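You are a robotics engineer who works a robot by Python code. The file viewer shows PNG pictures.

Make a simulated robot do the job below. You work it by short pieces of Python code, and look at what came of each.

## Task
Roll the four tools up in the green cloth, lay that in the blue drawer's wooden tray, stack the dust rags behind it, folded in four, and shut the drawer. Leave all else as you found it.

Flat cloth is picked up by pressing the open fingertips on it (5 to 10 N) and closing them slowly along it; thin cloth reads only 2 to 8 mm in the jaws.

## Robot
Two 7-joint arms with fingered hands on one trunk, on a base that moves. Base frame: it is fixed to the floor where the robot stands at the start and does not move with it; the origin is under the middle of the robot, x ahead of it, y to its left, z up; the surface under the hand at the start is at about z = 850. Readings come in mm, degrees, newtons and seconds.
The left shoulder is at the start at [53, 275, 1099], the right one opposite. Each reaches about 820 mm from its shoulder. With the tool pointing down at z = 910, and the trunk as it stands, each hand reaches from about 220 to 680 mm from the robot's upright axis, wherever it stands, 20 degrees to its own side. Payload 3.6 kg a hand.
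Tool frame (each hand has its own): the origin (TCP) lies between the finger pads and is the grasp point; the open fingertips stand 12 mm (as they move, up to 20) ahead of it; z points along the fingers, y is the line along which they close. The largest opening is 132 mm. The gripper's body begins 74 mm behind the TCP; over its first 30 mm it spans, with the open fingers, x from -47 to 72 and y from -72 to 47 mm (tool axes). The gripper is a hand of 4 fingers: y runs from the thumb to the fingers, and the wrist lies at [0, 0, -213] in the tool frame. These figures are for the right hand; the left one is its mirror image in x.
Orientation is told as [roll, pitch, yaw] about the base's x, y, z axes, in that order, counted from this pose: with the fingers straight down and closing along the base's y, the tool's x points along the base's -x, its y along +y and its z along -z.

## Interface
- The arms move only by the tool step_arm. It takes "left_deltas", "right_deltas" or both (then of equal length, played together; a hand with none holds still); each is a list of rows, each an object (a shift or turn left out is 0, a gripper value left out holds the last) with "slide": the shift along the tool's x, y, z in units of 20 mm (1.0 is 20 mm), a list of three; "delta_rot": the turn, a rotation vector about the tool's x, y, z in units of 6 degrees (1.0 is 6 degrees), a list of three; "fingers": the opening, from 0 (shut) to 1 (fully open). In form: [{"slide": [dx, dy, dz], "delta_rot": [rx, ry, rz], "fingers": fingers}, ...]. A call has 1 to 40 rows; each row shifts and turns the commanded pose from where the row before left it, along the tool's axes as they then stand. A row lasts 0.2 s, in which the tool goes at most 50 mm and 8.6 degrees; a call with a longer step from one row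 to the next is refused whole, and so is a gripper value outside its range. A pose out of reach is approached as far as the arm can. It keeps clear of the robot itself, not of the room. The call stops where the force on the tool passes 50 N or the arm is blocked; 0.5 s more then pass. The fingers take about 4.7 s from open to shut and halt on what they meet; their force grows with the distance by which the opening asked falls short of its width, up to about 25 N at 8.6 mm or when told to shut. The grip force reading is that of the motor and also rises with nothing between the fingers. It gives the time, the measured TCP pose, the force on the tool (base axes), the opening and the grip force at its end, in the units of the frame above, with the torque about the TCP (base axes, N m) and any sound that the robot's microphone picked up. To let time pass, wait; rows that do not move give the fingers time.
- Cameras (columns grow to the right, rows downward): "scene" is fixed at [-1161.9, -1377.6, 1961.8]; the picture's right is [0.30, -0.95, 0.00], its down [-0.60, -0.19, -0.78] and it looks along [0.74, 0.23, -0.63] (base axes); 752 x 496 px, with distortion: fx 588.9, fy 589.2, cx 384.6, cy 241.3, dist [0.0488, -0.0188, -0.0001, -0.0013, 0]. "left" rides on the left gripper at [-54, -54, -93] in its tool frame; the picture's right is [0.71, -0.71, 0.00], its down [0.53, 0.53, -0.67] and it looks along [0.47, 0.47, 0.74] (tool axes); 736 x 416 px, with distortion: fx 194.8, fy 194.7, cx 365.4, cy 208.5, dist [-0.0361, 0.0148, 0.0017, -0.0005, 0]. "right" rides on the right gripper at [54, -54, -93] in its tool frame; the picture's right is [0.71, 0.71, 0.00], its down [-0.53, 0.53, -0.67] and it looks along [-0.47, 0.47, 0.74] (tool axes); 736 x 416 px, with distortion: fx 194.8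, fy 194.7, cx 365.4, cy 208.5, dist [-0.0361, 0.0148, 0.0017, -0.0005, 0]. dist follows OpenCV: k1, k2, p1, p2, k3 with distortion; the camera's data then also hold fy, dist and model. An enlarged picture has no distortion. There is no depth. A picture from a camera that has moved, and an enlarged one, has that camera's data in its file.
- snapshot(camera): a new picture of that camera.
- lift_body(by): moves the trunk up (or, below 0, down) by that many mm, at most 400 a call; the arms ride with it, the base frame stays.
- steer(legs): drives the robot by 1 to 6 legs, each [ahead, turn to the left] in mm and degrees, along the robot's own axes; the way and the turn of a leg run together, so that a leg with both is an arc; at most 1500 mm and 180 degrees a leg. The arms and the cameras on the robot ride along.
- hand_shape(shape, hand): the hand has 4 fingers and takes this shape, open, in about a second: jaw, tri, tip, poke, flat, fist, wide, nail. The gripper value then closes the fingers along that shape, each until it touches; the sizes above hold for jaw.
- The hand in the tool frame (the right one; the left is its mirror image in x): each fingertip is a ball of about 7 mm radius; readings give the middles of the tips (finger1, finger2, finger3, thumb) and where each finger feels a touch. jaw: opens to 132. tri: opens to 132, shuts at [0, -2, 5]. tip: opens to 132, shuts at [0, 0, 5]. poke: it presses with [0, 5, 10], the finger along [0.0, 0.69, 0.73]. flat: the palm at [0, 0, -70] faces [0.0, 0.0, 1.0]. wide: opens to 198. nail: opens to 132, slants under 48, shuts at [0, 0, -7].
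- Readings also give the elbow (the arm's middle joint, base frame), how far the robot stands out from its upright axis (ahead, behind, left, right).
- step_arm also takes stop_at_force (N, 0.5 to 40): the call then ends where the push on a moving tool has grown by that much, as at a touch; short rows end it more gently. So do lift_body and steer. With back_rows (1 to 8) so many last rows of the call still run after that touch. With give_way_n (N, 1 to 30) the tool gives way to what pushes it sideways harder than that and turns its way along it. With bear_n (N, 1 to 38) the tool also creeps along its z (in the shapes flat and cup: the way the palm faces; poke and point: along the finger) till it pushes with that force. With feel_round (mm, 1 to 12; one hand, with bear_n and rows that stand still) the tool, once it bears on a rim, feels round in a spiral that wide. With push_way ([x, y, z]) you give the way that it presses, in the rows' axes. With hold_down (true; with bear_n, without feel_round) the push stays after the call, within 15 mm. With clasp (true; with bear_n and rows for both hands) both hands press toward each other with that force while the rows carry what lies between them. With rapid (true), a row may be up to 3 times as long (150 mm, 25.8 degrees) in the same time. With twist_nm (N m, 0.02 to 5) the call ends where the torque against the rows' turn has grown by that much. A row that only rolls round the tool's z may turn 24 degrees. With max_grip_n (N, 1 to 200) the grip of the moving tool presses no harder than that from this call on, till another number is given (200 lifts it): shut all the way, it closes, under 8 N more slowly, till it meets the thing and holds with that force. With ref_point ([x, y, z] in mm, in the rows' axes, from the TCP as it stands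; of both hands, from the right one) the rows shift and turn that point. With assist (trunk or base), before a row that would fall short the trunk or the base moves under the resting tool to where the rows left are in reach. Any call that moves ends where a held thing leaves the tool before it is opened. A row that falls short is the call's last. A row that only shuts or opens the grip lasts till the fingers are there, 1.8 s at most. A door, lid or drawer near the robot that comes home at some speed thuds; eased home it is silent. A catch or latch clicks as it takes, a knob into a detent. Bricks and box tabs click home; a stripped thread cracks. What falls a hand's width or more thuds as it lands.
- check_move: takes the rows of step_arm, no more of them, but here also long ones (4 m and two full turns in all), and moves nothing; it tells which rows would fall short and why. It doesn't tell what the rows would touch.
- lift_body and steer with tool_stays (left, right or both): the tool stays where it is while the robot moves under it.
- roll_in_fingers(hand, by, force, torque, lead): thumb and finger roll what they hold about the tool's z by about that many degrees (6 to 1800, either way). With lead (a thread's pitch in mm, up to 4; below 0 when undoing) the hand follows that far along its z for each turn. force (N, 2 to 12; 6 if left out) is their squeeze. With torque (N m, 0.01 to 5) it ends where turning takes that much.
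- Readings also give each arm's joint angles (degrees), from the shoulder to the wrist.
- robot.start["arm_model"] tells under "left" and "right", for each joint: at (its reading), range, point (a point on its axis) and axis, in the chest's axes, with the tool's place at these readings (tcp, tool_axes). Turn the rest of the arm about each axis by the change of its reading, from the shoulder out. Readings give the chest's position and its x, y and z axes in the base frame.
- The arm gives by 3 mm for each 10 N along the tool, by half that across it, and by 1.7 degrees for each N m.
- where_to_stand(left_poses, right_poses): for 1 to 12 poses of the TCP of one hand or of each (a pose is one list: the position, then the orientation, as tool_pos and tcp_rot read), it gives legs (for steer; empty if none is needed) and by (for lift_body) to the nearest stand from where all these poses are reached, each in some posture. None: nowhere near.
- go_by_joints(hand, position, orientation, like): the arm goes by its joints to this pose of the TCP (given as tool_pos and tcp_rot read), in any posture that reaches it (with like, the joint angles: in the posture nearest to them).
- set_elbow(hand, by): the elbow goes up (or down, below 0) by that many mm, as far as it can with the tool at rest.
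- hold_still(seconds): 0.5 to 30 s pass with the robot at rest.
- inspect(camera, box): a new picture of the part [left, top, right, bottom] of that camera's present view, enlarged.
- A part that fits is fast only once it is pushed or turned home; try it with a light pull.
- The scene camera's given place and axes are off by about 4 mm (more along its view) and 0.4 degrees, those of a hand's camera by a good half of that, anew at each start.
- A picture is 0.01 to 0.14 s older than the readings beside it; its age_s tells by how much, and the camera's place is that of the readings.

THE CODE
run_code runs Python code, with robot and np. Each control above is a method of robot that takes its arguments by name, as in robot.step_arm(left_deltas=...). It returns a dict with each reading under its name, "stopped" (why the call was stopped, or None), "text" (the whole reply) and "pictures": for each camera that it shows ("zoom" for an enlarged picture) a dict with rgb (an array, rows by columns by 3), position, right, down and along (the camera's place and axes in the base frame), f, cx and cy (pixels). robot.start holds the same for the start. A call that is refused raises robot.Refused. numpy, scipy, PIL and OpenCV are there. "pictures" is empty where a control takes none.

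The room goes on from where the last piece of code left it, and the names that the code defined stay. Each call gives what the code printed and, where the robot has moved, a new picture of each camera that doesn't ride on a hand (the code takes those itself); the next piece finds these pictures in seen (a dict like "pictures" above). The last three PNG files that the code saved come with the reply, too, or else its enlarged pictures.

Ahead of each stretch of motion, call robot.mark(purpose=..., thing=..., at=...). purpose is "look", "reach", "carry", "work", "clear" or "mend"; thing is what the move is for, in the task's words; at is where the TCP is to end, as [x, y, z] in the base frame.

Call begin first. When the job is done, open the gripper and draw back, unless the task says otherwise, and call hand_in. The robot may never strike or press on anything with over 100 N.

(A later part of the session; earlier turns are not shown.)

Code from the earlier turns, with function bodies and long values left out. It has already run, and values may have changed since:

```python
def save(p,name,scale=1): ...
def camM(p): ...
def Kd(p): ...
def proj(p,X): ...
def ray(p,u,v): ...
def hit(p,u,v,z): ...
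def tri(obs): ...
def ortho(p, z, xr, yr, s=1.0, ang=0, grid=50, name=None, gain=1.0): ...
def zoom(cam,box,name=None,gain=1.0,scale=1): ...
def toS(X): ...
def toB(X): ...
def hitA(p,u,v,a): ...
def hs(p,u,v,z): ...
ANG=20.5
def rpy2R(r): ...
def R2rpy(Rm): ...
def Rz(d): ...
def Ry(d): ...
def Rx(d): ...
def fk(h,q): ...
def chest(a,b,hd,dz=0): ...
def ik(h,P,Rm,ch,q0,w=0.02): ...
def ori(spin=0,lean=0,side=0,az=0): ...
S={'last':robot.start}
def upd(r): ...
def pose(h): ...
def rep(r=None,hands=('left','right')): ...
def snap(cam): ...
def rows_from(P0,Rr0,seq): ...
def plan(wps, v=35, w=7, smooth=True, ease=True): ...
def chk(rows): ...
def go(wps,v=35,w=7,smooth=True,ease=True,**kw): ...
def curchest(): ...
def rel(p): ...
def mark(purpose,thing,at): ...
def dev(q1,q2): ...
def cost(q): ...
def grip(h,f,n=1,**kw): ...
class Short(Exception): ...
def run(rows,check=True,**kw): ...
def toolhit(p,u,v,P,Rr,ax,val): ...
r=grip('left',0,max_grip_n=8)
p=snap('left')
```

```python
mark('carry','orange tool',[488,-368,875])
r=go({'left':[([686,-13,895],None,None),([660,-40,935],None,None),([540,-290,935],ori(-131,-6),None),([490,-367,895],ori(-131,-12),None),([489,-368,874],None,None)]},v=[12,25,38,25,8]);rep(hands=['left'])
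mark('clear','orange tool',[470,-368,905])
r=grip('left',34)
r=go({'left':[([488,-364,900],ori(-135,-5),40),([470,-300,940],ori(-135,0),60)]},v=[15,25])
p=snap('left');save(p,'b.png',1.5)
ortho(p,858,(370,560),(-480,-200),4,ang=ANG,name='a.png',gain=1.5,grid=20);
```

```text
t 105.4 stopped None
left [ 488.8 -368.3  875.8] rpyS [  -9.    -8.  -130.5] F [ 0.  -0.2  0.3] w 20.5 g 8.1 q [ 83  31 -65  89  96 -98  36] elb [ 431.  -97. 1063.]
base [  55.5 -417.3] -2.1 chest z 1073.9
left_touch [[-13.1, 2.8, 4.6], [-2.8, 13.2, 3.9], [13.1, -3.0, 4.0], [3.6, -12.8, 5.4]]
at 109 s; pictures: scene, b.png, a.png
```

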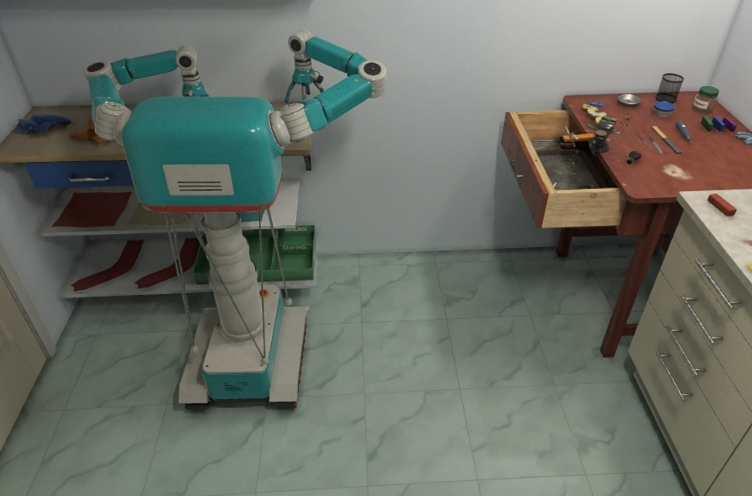

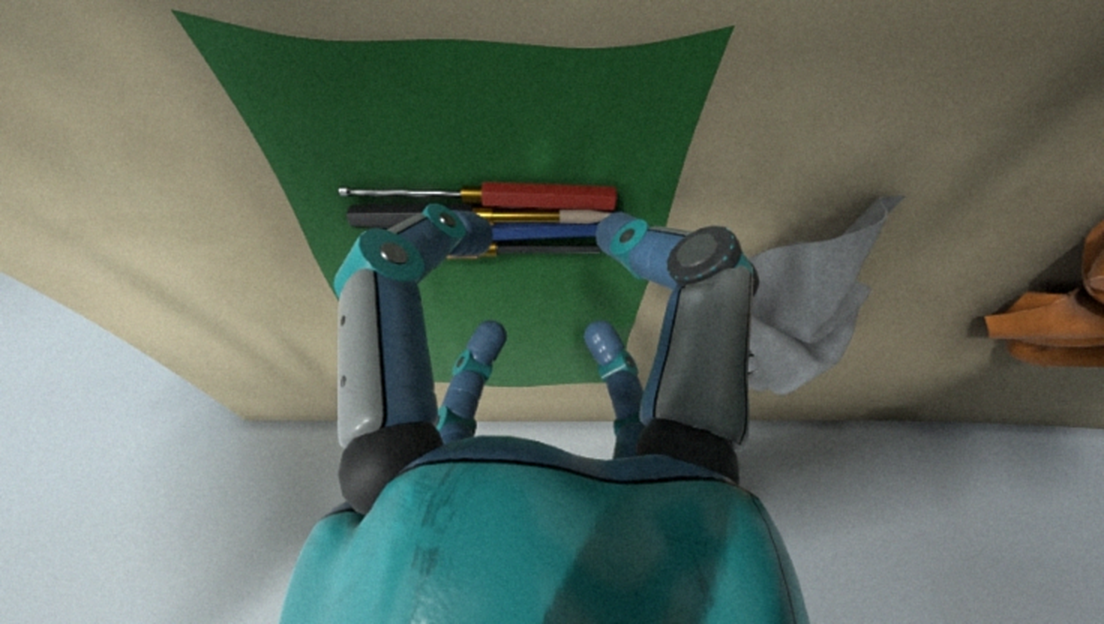

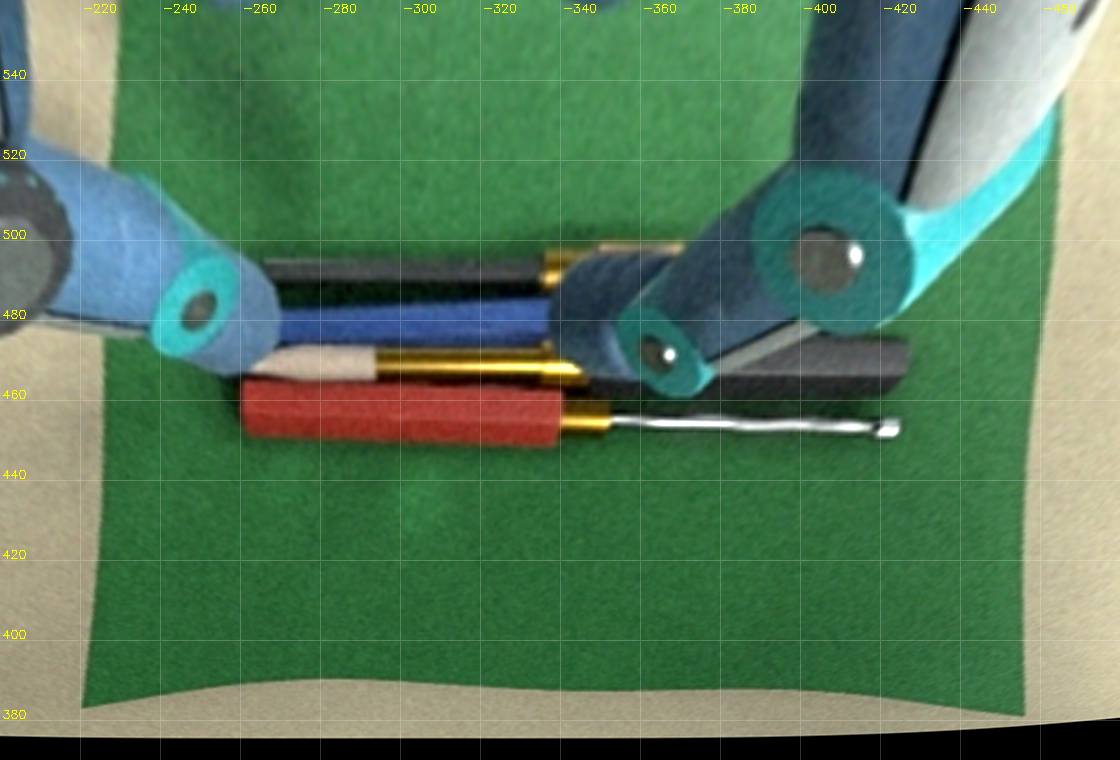

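```python
mark('reach','green cloth',[401,-272,862])
rows=plan({'left':[([415,-270,915],ori(-135),22),([402,-270,880],None,22)],'right':[([415,-425,925],ori(-45),22),([401,-410,880],None,22)]},v=[18,10])
print(len(rows['left_deltas']))
r=run(rows);rep()
pl_=snap('left');pr_=snap('right');save(pl_,'a.png',1.5);save(pr_,'b.png',1.5)
ortho(pr_,850,(340,560),(-500,-200),3.5,ang=ANG,name='c.png',gain=1.5,grid=20);
```

```text
23
t 113.8 stopped None
left [ 401.6 -271.4  880.6] rpyS [  -0.1   -0.3 -134.7] F [ 0.1 -0.3  0.4] w 22.0 g 0.1 q [ 77  52 -64 129  89 -94  49] elb [ 391.   18. 1074.]
right [ 401.  -409.9  880.1] rpyS [  0.2   0.1 -44.9] F [ 0.3  0.2 -0.1] w 22.0 g 0.0 q [ 92  23 -74 105  90 -89  54] elb [ 415. -700. 1099.]
base [  55.5 -417.3] -2.1 chest z 1077.5
at 114 s; pictures: scene, a.png, b.png, c.png
```

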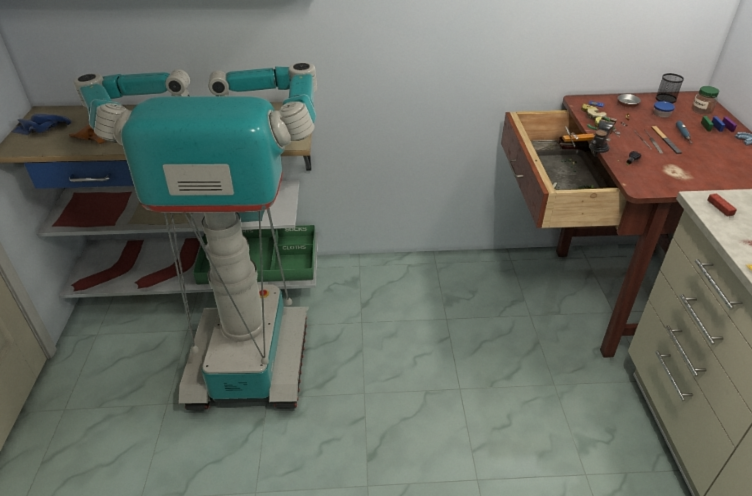

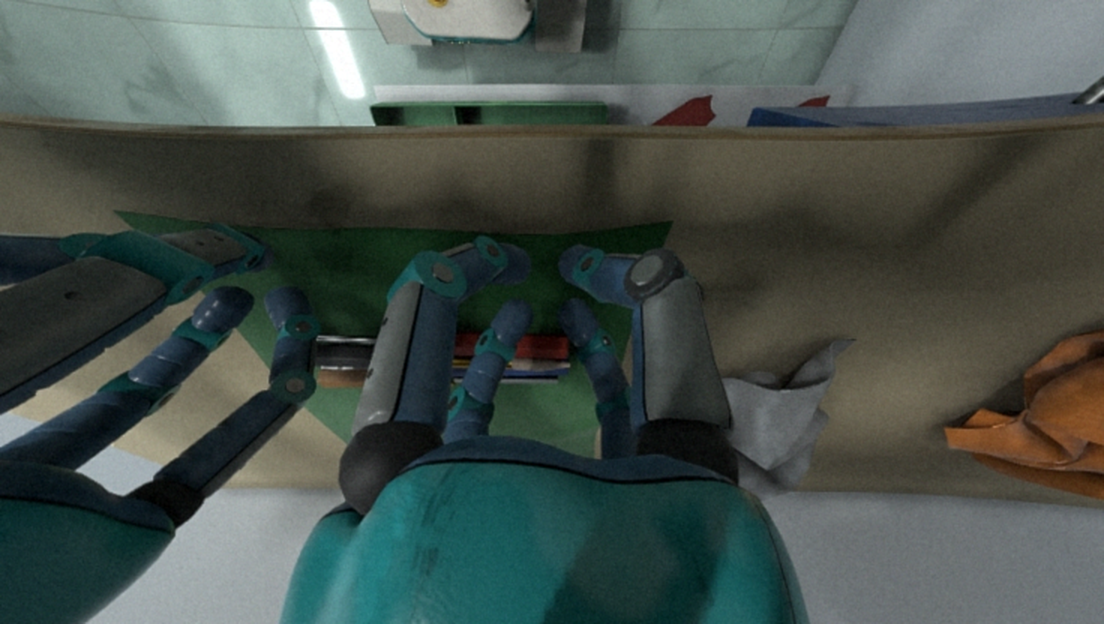

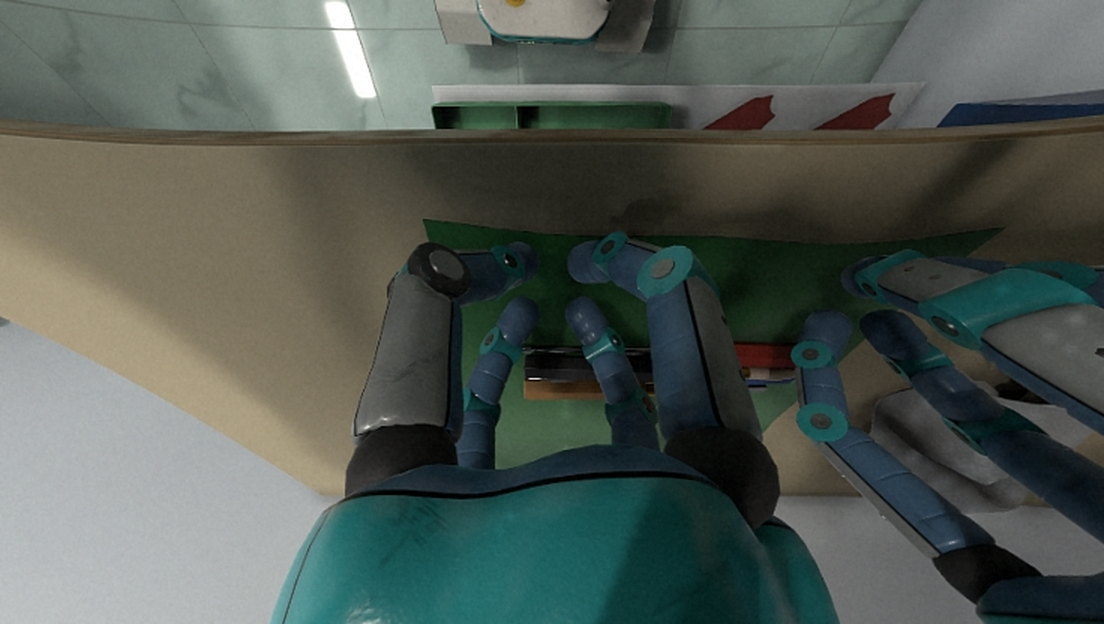

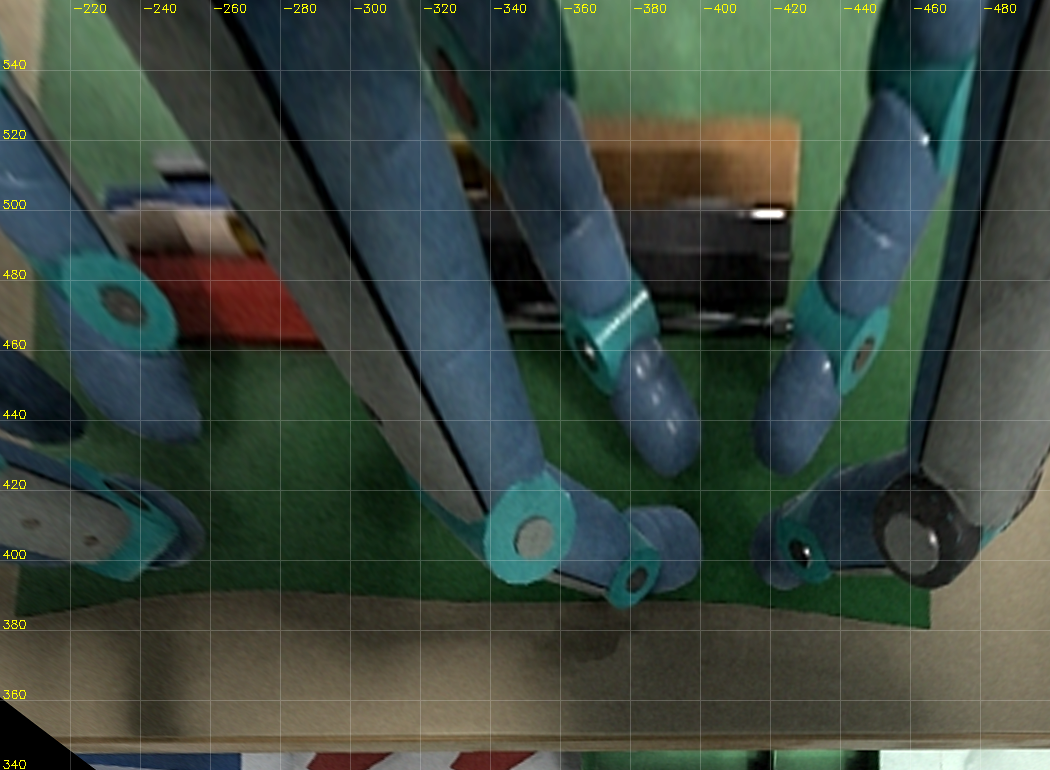

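```python
r=go({'left':[([405,-271,863.5],None,None)],'right':[([403.5,-410,863.5],None,None)]},v=7);rep()
def both(rows,**kw): return upd(robot.step_arm(left_deltas=rows,right_deltas=rows,**kw))
r=both([{}]*4,bear_n=7);rep()
r=both([{'fingers':f/132} for f in (18,14,0)]+[{}]*2,bear_n=7,max_grip_n=20);rep();print(r['left_fingertips'],r['right_fingertips'])
zoom('left',[290,120,450,240],'a.png',2.0,1.5);zoom('right',[290,120,450,240],'b.png',2.0,1.5);
```

```text
t 115.0 stopped None
left [ 405.3 -270.7  863.3] rpyS [  -0.1   -0.3 -134.7] F [ 0.3 -0.1  0.6] w 22.0 g 0.0 q [ 75  52 -65 128  86 -93  48] elb [ 390.   19. 1064.]
right [ 404.  -410.   865.4] rpyS [  0.3   0.  -44.9] F [ 1.1 -0.6  5.9] w 22.3 g 0.1 q [ 91  22 -75 105  88 -88  53] elb [ 415. -700. 1090.]
base [  55.5 -417.3] -2.1 chest z 1077.6
t 116.1 stopped None
left [ 404.6 -270.7  860.8] rpyS [  -0.1   -0.2 -134.7] F [0.8 0.8 8.2] w 22.3 g 0.0 q [ 74  52 -65 128  86 -93  48] elb [ 390.   19. 1063.]
right [ 403.9 -410.1  865.6] rpyS [  0.3   0.  -44.9] F [ 0.9 -0.9  8.4] w 21.2 g 0.1 q [ 91  22 -75 105  88 -88  53] elb [ 415. -700. 1090.]
base [  55.5 -417.3] -2.1 chest z 1077.4
t 117.2 stopped stopped in row 1 (left hand): the held thing left the tool; the commanded pose is now the measured one
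left [ 405.5 -270.9  858.4] rpyS [  -0.1   -0.3 -134.7] F [ 0.  -0.2  0.6] w 16.2 g 9.4 q [ 74  52 -66 128  86 -93  48] elb [ 390.   19. 1061.]
right [ 403.9 -409.9  862.9] rpyS [  0.2   0.1 -44.9] F [0.8 0.  1.6] w 16.6 g 7.4 q [ 91  22 -75 105  88 -88  53] elb [ 415. -700. 1089.]
base [  55.5 -417.3] -2.1 chest z 1077.2
[[-7.2, -0.7, 1.0], [-0.2, 8.3, 1.7], [6.9, -0.1, 1.0], [0.1, -9.5, 2.2]] [[6.9, -0.2, 0.5], [0.0, 8.6, 2.3], [-7.5, -0.1, 1.2], [-0.2, -8.1, 0.6]]
at 117 s; pictures: scene, a.png, b.png
```

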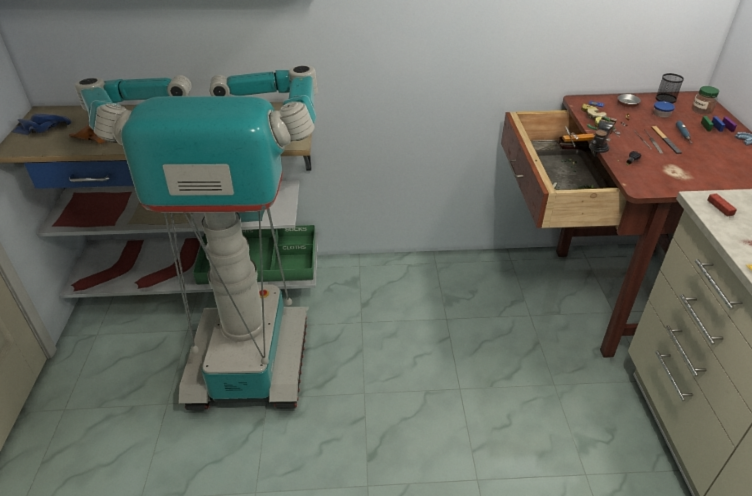

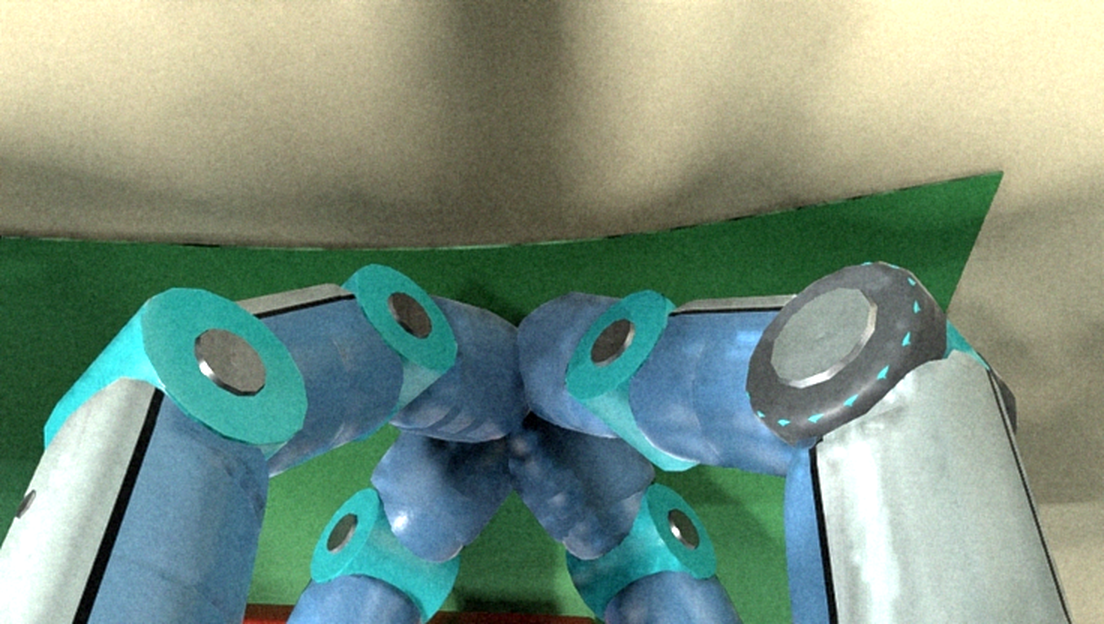

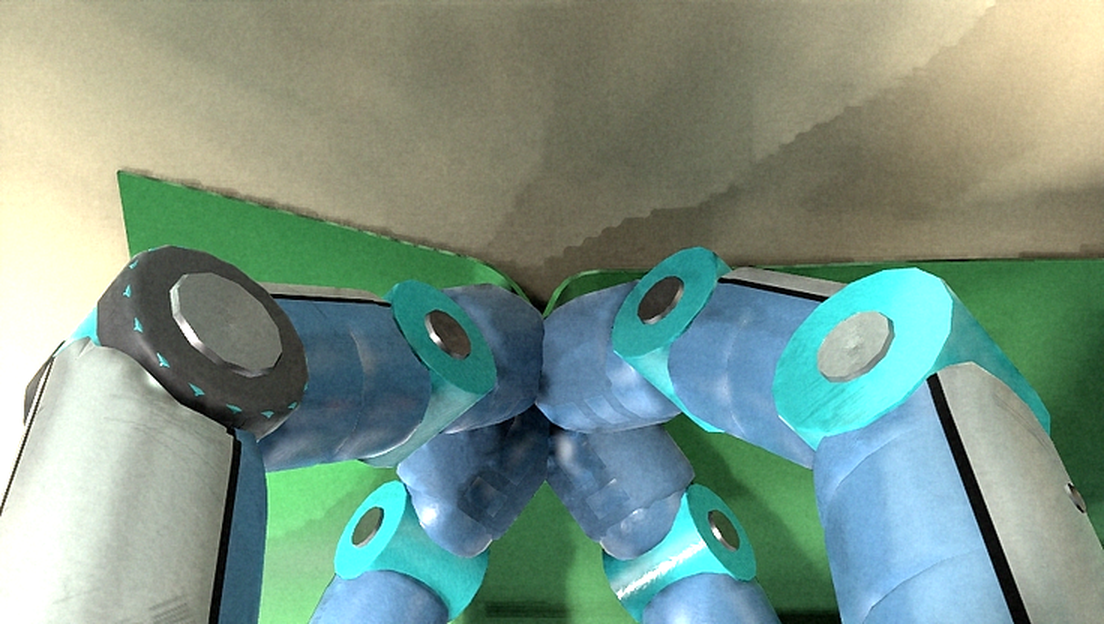

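```python
zoom('left',[60,120,260,240],'a.png',2.0,1.5);zoom('right',[480,120,680,250],'b.png',2.0,1.5);
print(S['last']['text'])
```

```text
time_s: 117.2
left_tool_pos: [474.7, -111.7, 858.4]
left_tcp_rot: [-0.1, -0.3, -114.2]
left_force: [0.1, -0.2, 0.6]
left_wrist_torque: [0.03, 0.03, 0.0]
left_gripper_width: 16.2
left_grasp_force: 9.4
left_shape: jaw
left_fingertips: [[-7.2, -0.7, 1.0], [-0.2, 8.3, 1.7], [6.9, -0.1, 1.0], [0.1, -9.5, 2.2]]
left_joint angles: [74.3, 51.7, -65.5, 128.3, 85.7, -92.7, 48.0]
left_elbow: [358.9, 154.0, 1061.0]
right_tool_pos: [521.9, -242.5, 862.9]
right_tcp_rot: [0.2, 0.1, -24.4]
right_force: [0.7, 0.3, 1.6]
right_wrist_torque: [-0.04, 0.04, 0.0]
right_gripper_width: 16.6
right_grasp_force: 7.4
right_shape: jaw
right_fingertips: [[6.9, -0.2, 0.5], [0.0, 8.6, 2.3], [-7.5, -0.1, 1.2], [-0.2, -8.1, 0.6]]
right_joint angles: [90.9, 22.1, -75.0, 104.6, 88.2, -87.9, 53.2]
right_elbow: [633.9, -509.9, 1089.0]
left joints allow a turn about the tool's z of: [220.0, -120.0]
right joints allow a turn about the tool's z of: [120.0, -220.0]
trunk travel left (down, up): [-354.0, 321.0]
robot x, y, heading: [198.1, -371.5, 18.4]
stands out: [420.0, 260.0, 500.0, 350.0]
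chest position: [212.4, -364.0, 1077.2]
chest axes: [[0.9467, 0.3165, -0.0608], [-0.3171, 0.9484, -0.0001], [0.0576, 0.0193, 0.9982]]
stopped in row 1 (left hand): the held thing left the tool; the commanded pose is now the measured one
at 117 s; pictures: a.png, b.png
```

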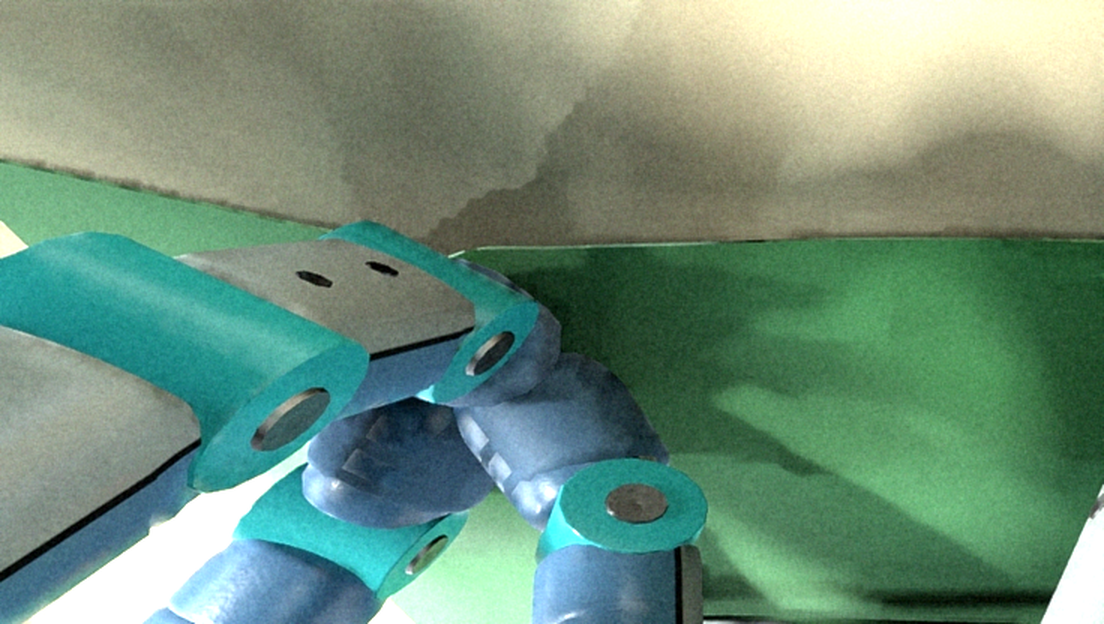

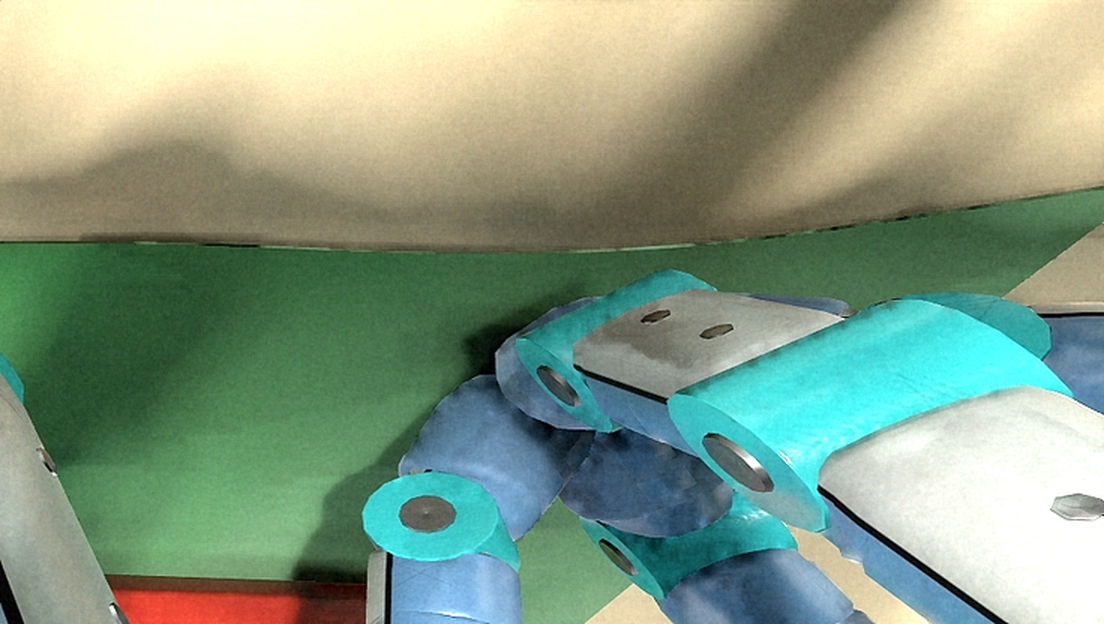

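```python
mark('mend','green cloth',[410,-266,862])
rows=plan({'left':[([405.5,-270,868],None,18),([410,-262,868],None,42),([410,-262,868],None,42)],'right':[(None,None,0),(None,None,0),(None,None,0)]},v=[5,2.5,1],smooth=False,ease=False)
r=run(rows);rep()
r=go({'left':[([410,-262,862.5],None,42)]},v=3,ease=False)
print(r['left_fingertips'],r['right_fingertips'])
def pinch(h,f0,shift=(0,0,0),bear=6,step=4,fend=14,hold=2):
    P,Rr=pose(h);fs=list(np.arange(f0-step,fend-0.1,-step));d=Rr.T@toB(np.array(shift,float))/len(fs)/20
    rows=[{}]*3+[{'slide':(d+1e-4).tolist(),'fingers':float(f/132)} for f in fs]+[{'fingers':0.}]+[{}]*hold
    return upd(robot.step_arm(**{h+'_deltas':rows},bear_n=bear,max_grip_n=25))
r=pinch('left',42,(8,-10,0));rep();print(r['left_fingertips'],r['right_fingertips'])
zoom('left',[290,120,450,240],'a.png',2.0,1.5);zoom('right',[290,120,450,240],'b.png',2.0,1.5);
```

```text
t 118.9 stopped None
left [ 409.8 -261.6  867.8] rpyS [  -0.1   -0.3 -134.7] F [ 0.2 -0.1  0.5] w 43.2 g 0.1 q [ 75  54 -64 128  87 -93  46] elb [ 386.   27. 1068.]
right [ 403.7 -409.8  862.8] rpyS [  0.1   0.1 -44.9] F [0.5 0.  0.8] w 13.7 g 20.4 q [ 91  22 -75 105  88 -88  53] elb [ 415. -700. 1089.]
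base [  55.5 -417.3] -2.1 chest z 1077.2
[[-27.7, -0.8, 5.5], [0.1, 28.1, 5.2], [28.2, 0.4, 5.2], [-0.5, -26.8, 5.1]] [[5.0, -0.2, 0.6], [-0.8, 5.5, 0.3], [-4.5, 0.2, 0.9], [-0.3, -5.8, 1.5]]
t 123.0 stopped None
left [ 417.8 -272.   855.5] rpyS [  -0.1   -0.2 -134.7] F [0.2 0.6 4.8] w 17.6 g 25.1 q [ 74  51 -66 126  85 -93  46] elb [ 390.   16. 1059.]
right [ 403.5 -409.9  862.6] rpyS [  0.1   0.1 -44.9] F [0.6 0.3 0.4] w 13.7 g 19.8 q [ 91  22 -75 105  88 -88  53] elb [ 415. -700. 1088.]
base [  55.5 -417.3] -2.1 chest z 1077.2
[[-4.2, 0.2, 0.6], [0.5, 5.9, 0.0], [4.9, 0.0, 0.1], [-0.4, -6.6, -0.2]] [[5.0, -0.2, 0.6], [-0.8, 5.5, 0.3], [-4.5, 0.2, 0.9], [-0.3, -5.8, 1.5]]
at 123 s; pictures: scene, a.png, b.png
```

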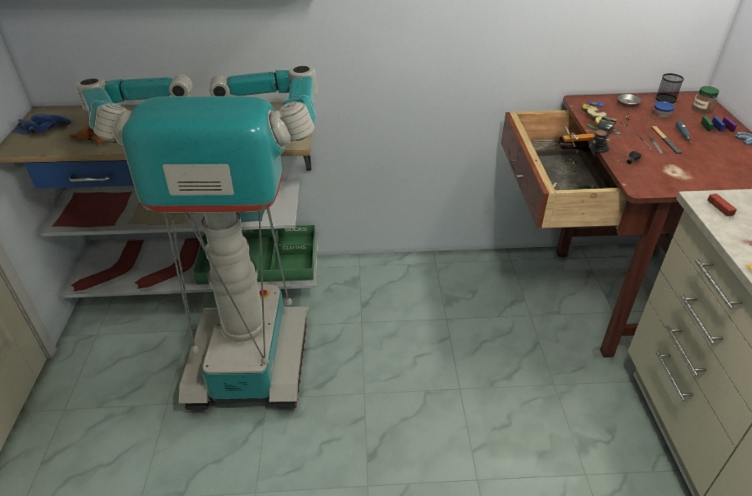

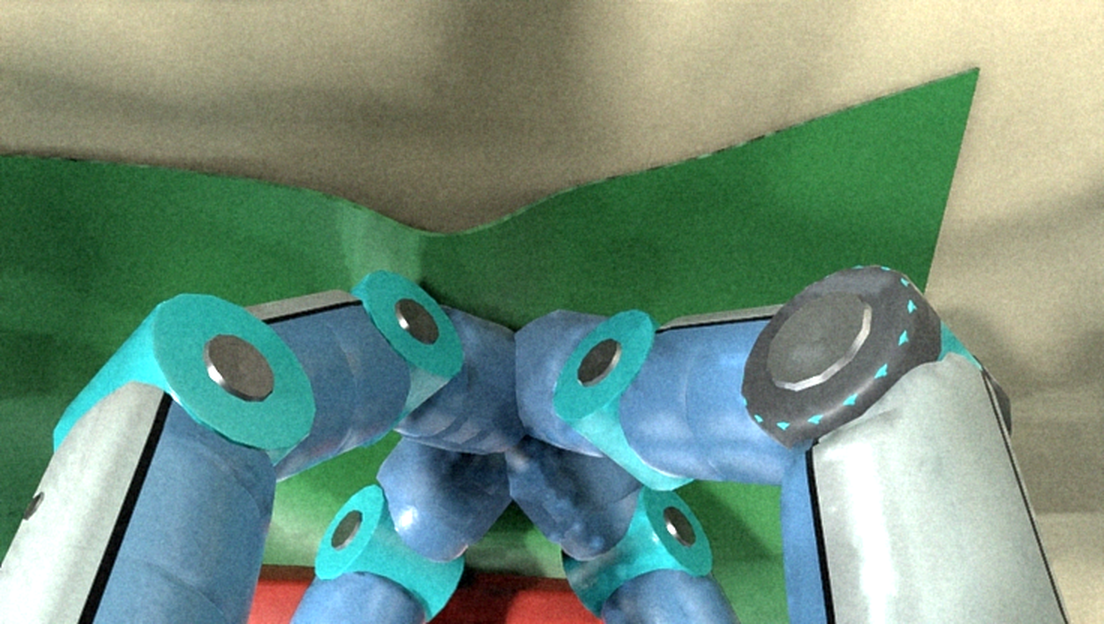

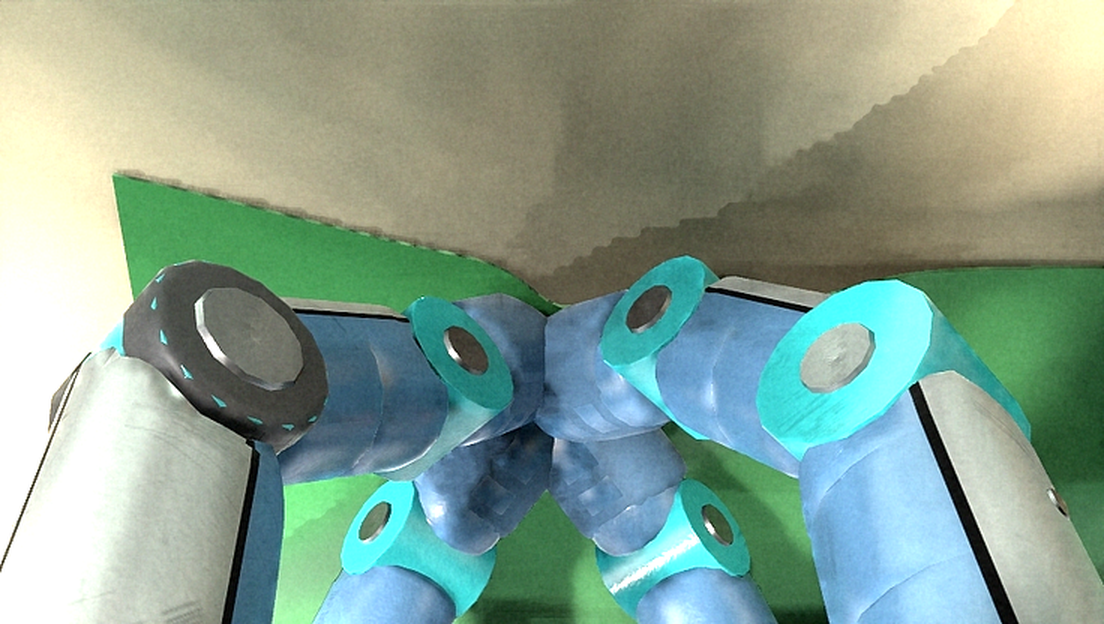

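```python
mark('work','green cloth',[500,-272,875])
r=go({'left':[([422,-272,882],None,None)],'right':[([410,-410,889],None,None)]},v=7);rep()
zoom('left',[60,60,500,300],'a.png',2.0,1.5);zoom('right',[240,60,680,300],'b.png',2.0,1.5);
```

```text
t 123.8 stopped stopped in row 3 (right hand): the held thing left the tool; the commanded pose is now the measured one
left [ 419.7 -271.9  867.1] rpyS [  -0.1   -0.2 -134.7] F [ 0.4 -0.   0.3] w 11.2 g 0.0 q [ 75  52 -65 125  87 -93  46] elb [ 391.   16. 1066.]
right [ 407.6 -409.8  876.4] rpyS [  0.2   0.1 -44.9] F [ 0.3 -0.  -0.1] w 5.8 g 0.0 q [ 92  22 -74 104  90 -89  52] elb [ 415. -700. 1096.]
base [  55.5 -417.3] -2.1 chest z 1077.2
at 124 s; pictures: scene, a.png, b.png
```

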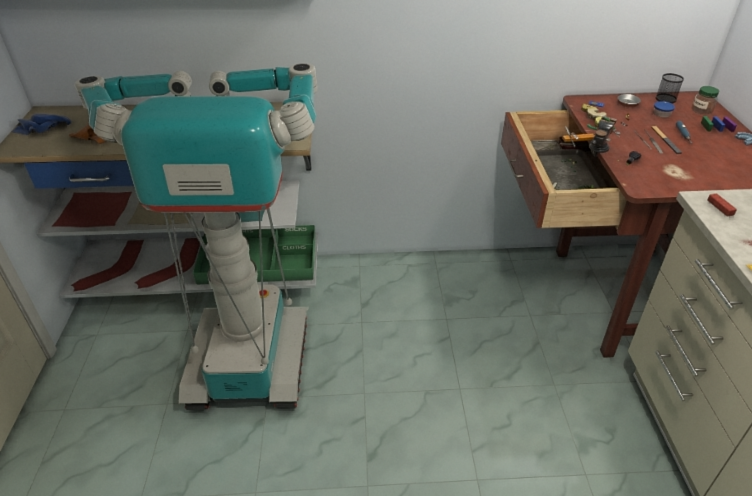

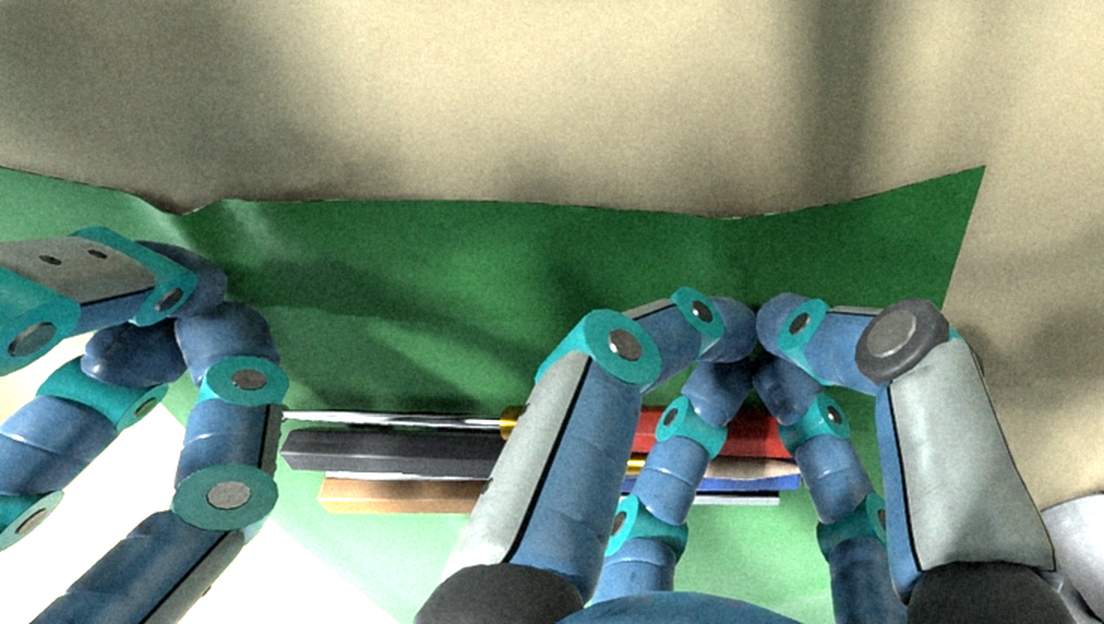

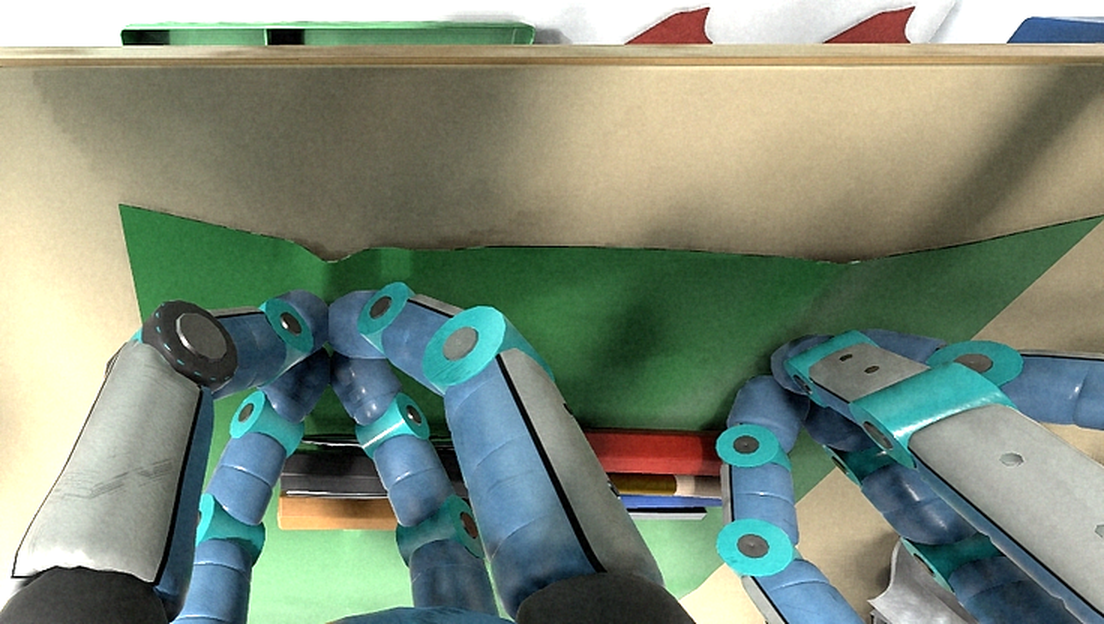

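```python
mark('mend','green cloth',[397,-250,863])
r=go({'left':[([402,-240,900],ori(180,12),None)],'right':[([400,-437,904],ori(0,12),None)]},v=15,w=8)
r=upd(robot.hand_shape(shape='tip',hand='left'));r=upd(robot.hand_shape(shape='tip',hand='right'))
r=both([{'fingers':46/132}]);r=both([{'fingers':46/132}])
r=go({'left':[([396,-252,880],None,46)],'right':[([394,-426,884],None,46)]},v=8);rep()
pl_=snap('left');pr_=snap('right');save(pr_,'a.png',1.5)
ortho(pl_,850,(340,520),(-400,-180),3.5,ang=ANG,name='b.png',gain=1.8,grid=20);
ortho(pr_,854,(340,520),(-500,-280),3.5,ang=ANG,name='c.png',gain=1.5,grid=20);
```

```text
t 132.4 stopped None
left [ 396.4 -252.3  879.5] rpyS [  0.  12. 180.] F [ 0.1 -0.4  0.7] w 45.7 g 0.1 q [ 77  57 -66 141  77 -94  11] elb [ 381.   36. 1082.]
right [ 394.4 -426.6  883.6] rpyS [ -0.1 -11.8  -0.2] F [ 0.3 -0.   0.8] w 47.2 g 0.1 q [ 95  25 -76 117  81 -90  19] elb [ 415. -707. 1116.]
base [  55.5 -417.3] -2.1 chest z 1077.2
at 132 s; pictures: scene, a.png, b.png, c.png
```

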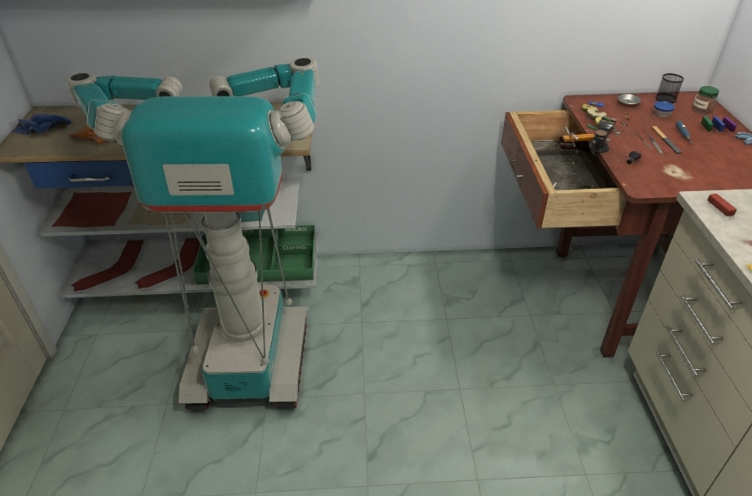

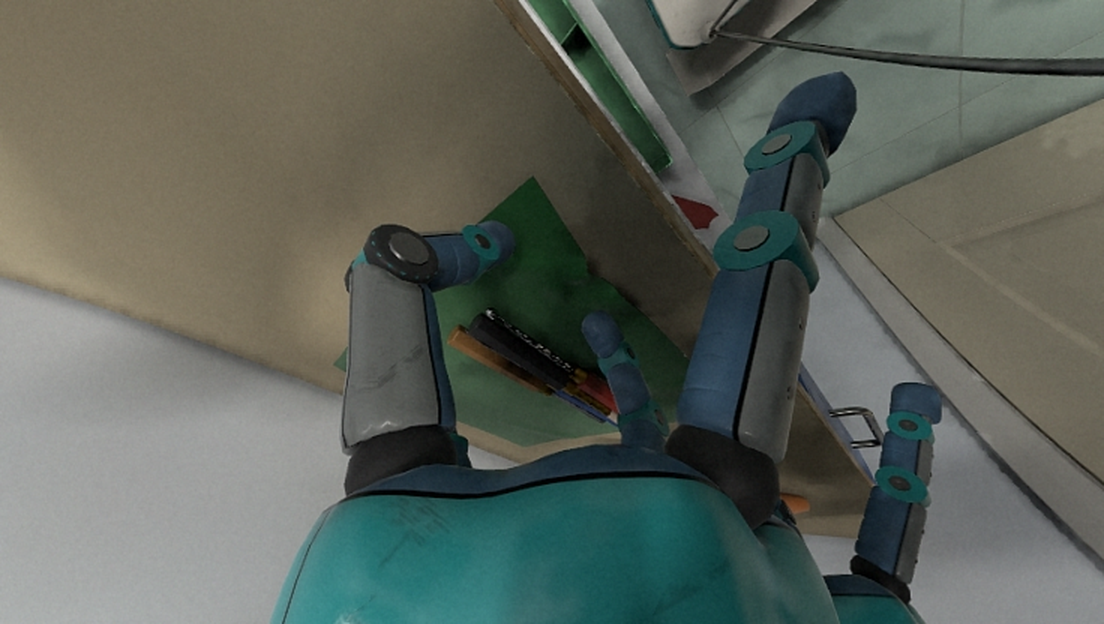

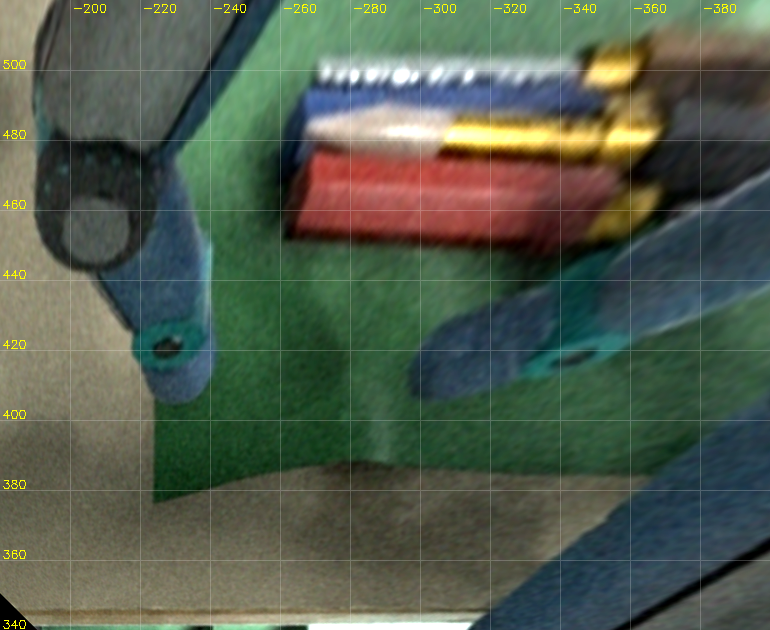

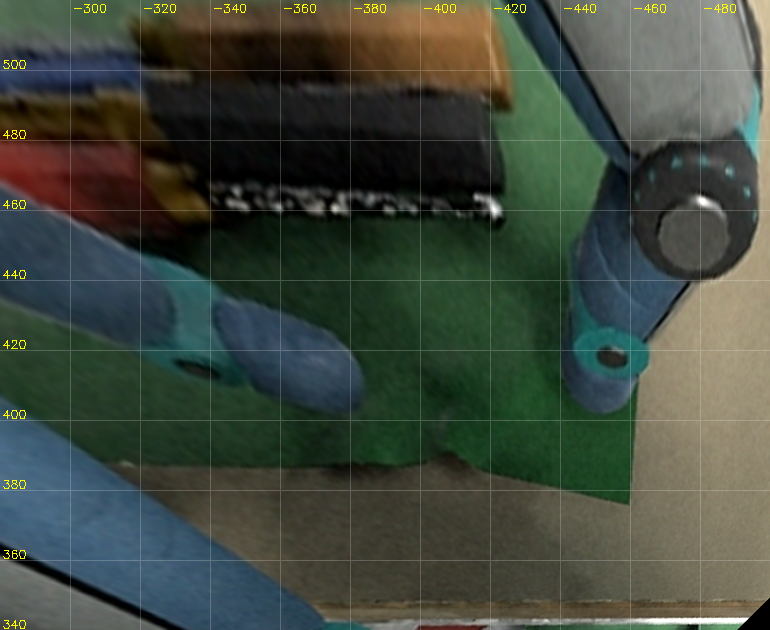

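```python
r=go({'left':[([397,-258,863],None,46)],'right':[([396,-424,867],None,46)]},v=7)
r=both([{}]*4,bear_n=7);rep();print(r['left_fingertips'],r['right_fingertips'])
r=both([{'slide':[0,0.09,0],'fingers':f/132} for f in (42,38,34,30)],bear_n=7,max_grip_n=7);rep();print(r['left_fingertips'],r['right_fingertips'])
zoom('left',[270,100,470,260],'a.png',2.0,1.5);zoom('right',[270,100,470,260],'b.png',2.0,1.5);
```

```text
t 135.0 stopped None
left [ 397.4 -258.3  860.9] rpyS [ -0.   12.2 180. ] F [0.6 0.2 6.8] w 46.1 g 0.1 q [ 75  54 -68 140  73 -94  12] elb [ 383.   29. 1068.]
right [ 397.3 -423.8  863.7] rpyS [ -0.2 -11.9  -0.2] F [ 0.3 -1.1  3.4] w 41.4 g 2.7 q [ 93  24 -79 116  78 -88  19] elb [ 415. -704. 1103.]
base [  55.5 -417.3] -2.1 chest z 1077.2
left_touch [None, [-4.6, 27.7, 12.9], None, [-4.3, -32.4, 11.6]]
right_touch [None, None, None, [4.0, -24.7, 10.9]]
[[-96.4, -0.5, -8.0], [-0.2, 28.6, 5.3], [94.9, 0.1, -8.2], [-0.4, -29.7, 4.5]] [[89.8, 0.4, -3.6], [-0.1, 19.0, 1.9], [-87.6, -0.8, -2.2], [-0.6, -23.5, 2.7]]
t 136.5 stopped None
left [ 398.2 -264.6  857.7] rpyS [ -0.2  12.1 180. ] F [0.4 0.9 4. ] w 31.0 g 6.6 q [ 75  53 -69 139  73 -94  12] elb [ 388.   22. 1065.]
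right [ 396.8 -416.4  863.1] rpyS [ -0.3 -11.8  -0.1] F [ 0.6 -1.1  2.8] w 29.9 g 5.4 q [ 94  22 -78 114  78 -88  19] elb [ 415. -697. 1103.]
base [  55.4 -417.3] -2.1 chest z 1077.2
left_touch [None, None, None, [-4.0, -16.2, 8.6]]
[[-80.2, 0.1, 0.7], [-0.3, 12.9, 0.7], [81.0, 0.3, 1.8], [0.9, -15.9, 3.3]] [[88.0, -0.2, -3.9], [-0.1, 12.1, 0.6], [-87.7, 0.3, -3.1], [0.0, -17.2, 2.7]]
at 137 s; pictures: scene, a.png, b.png
```

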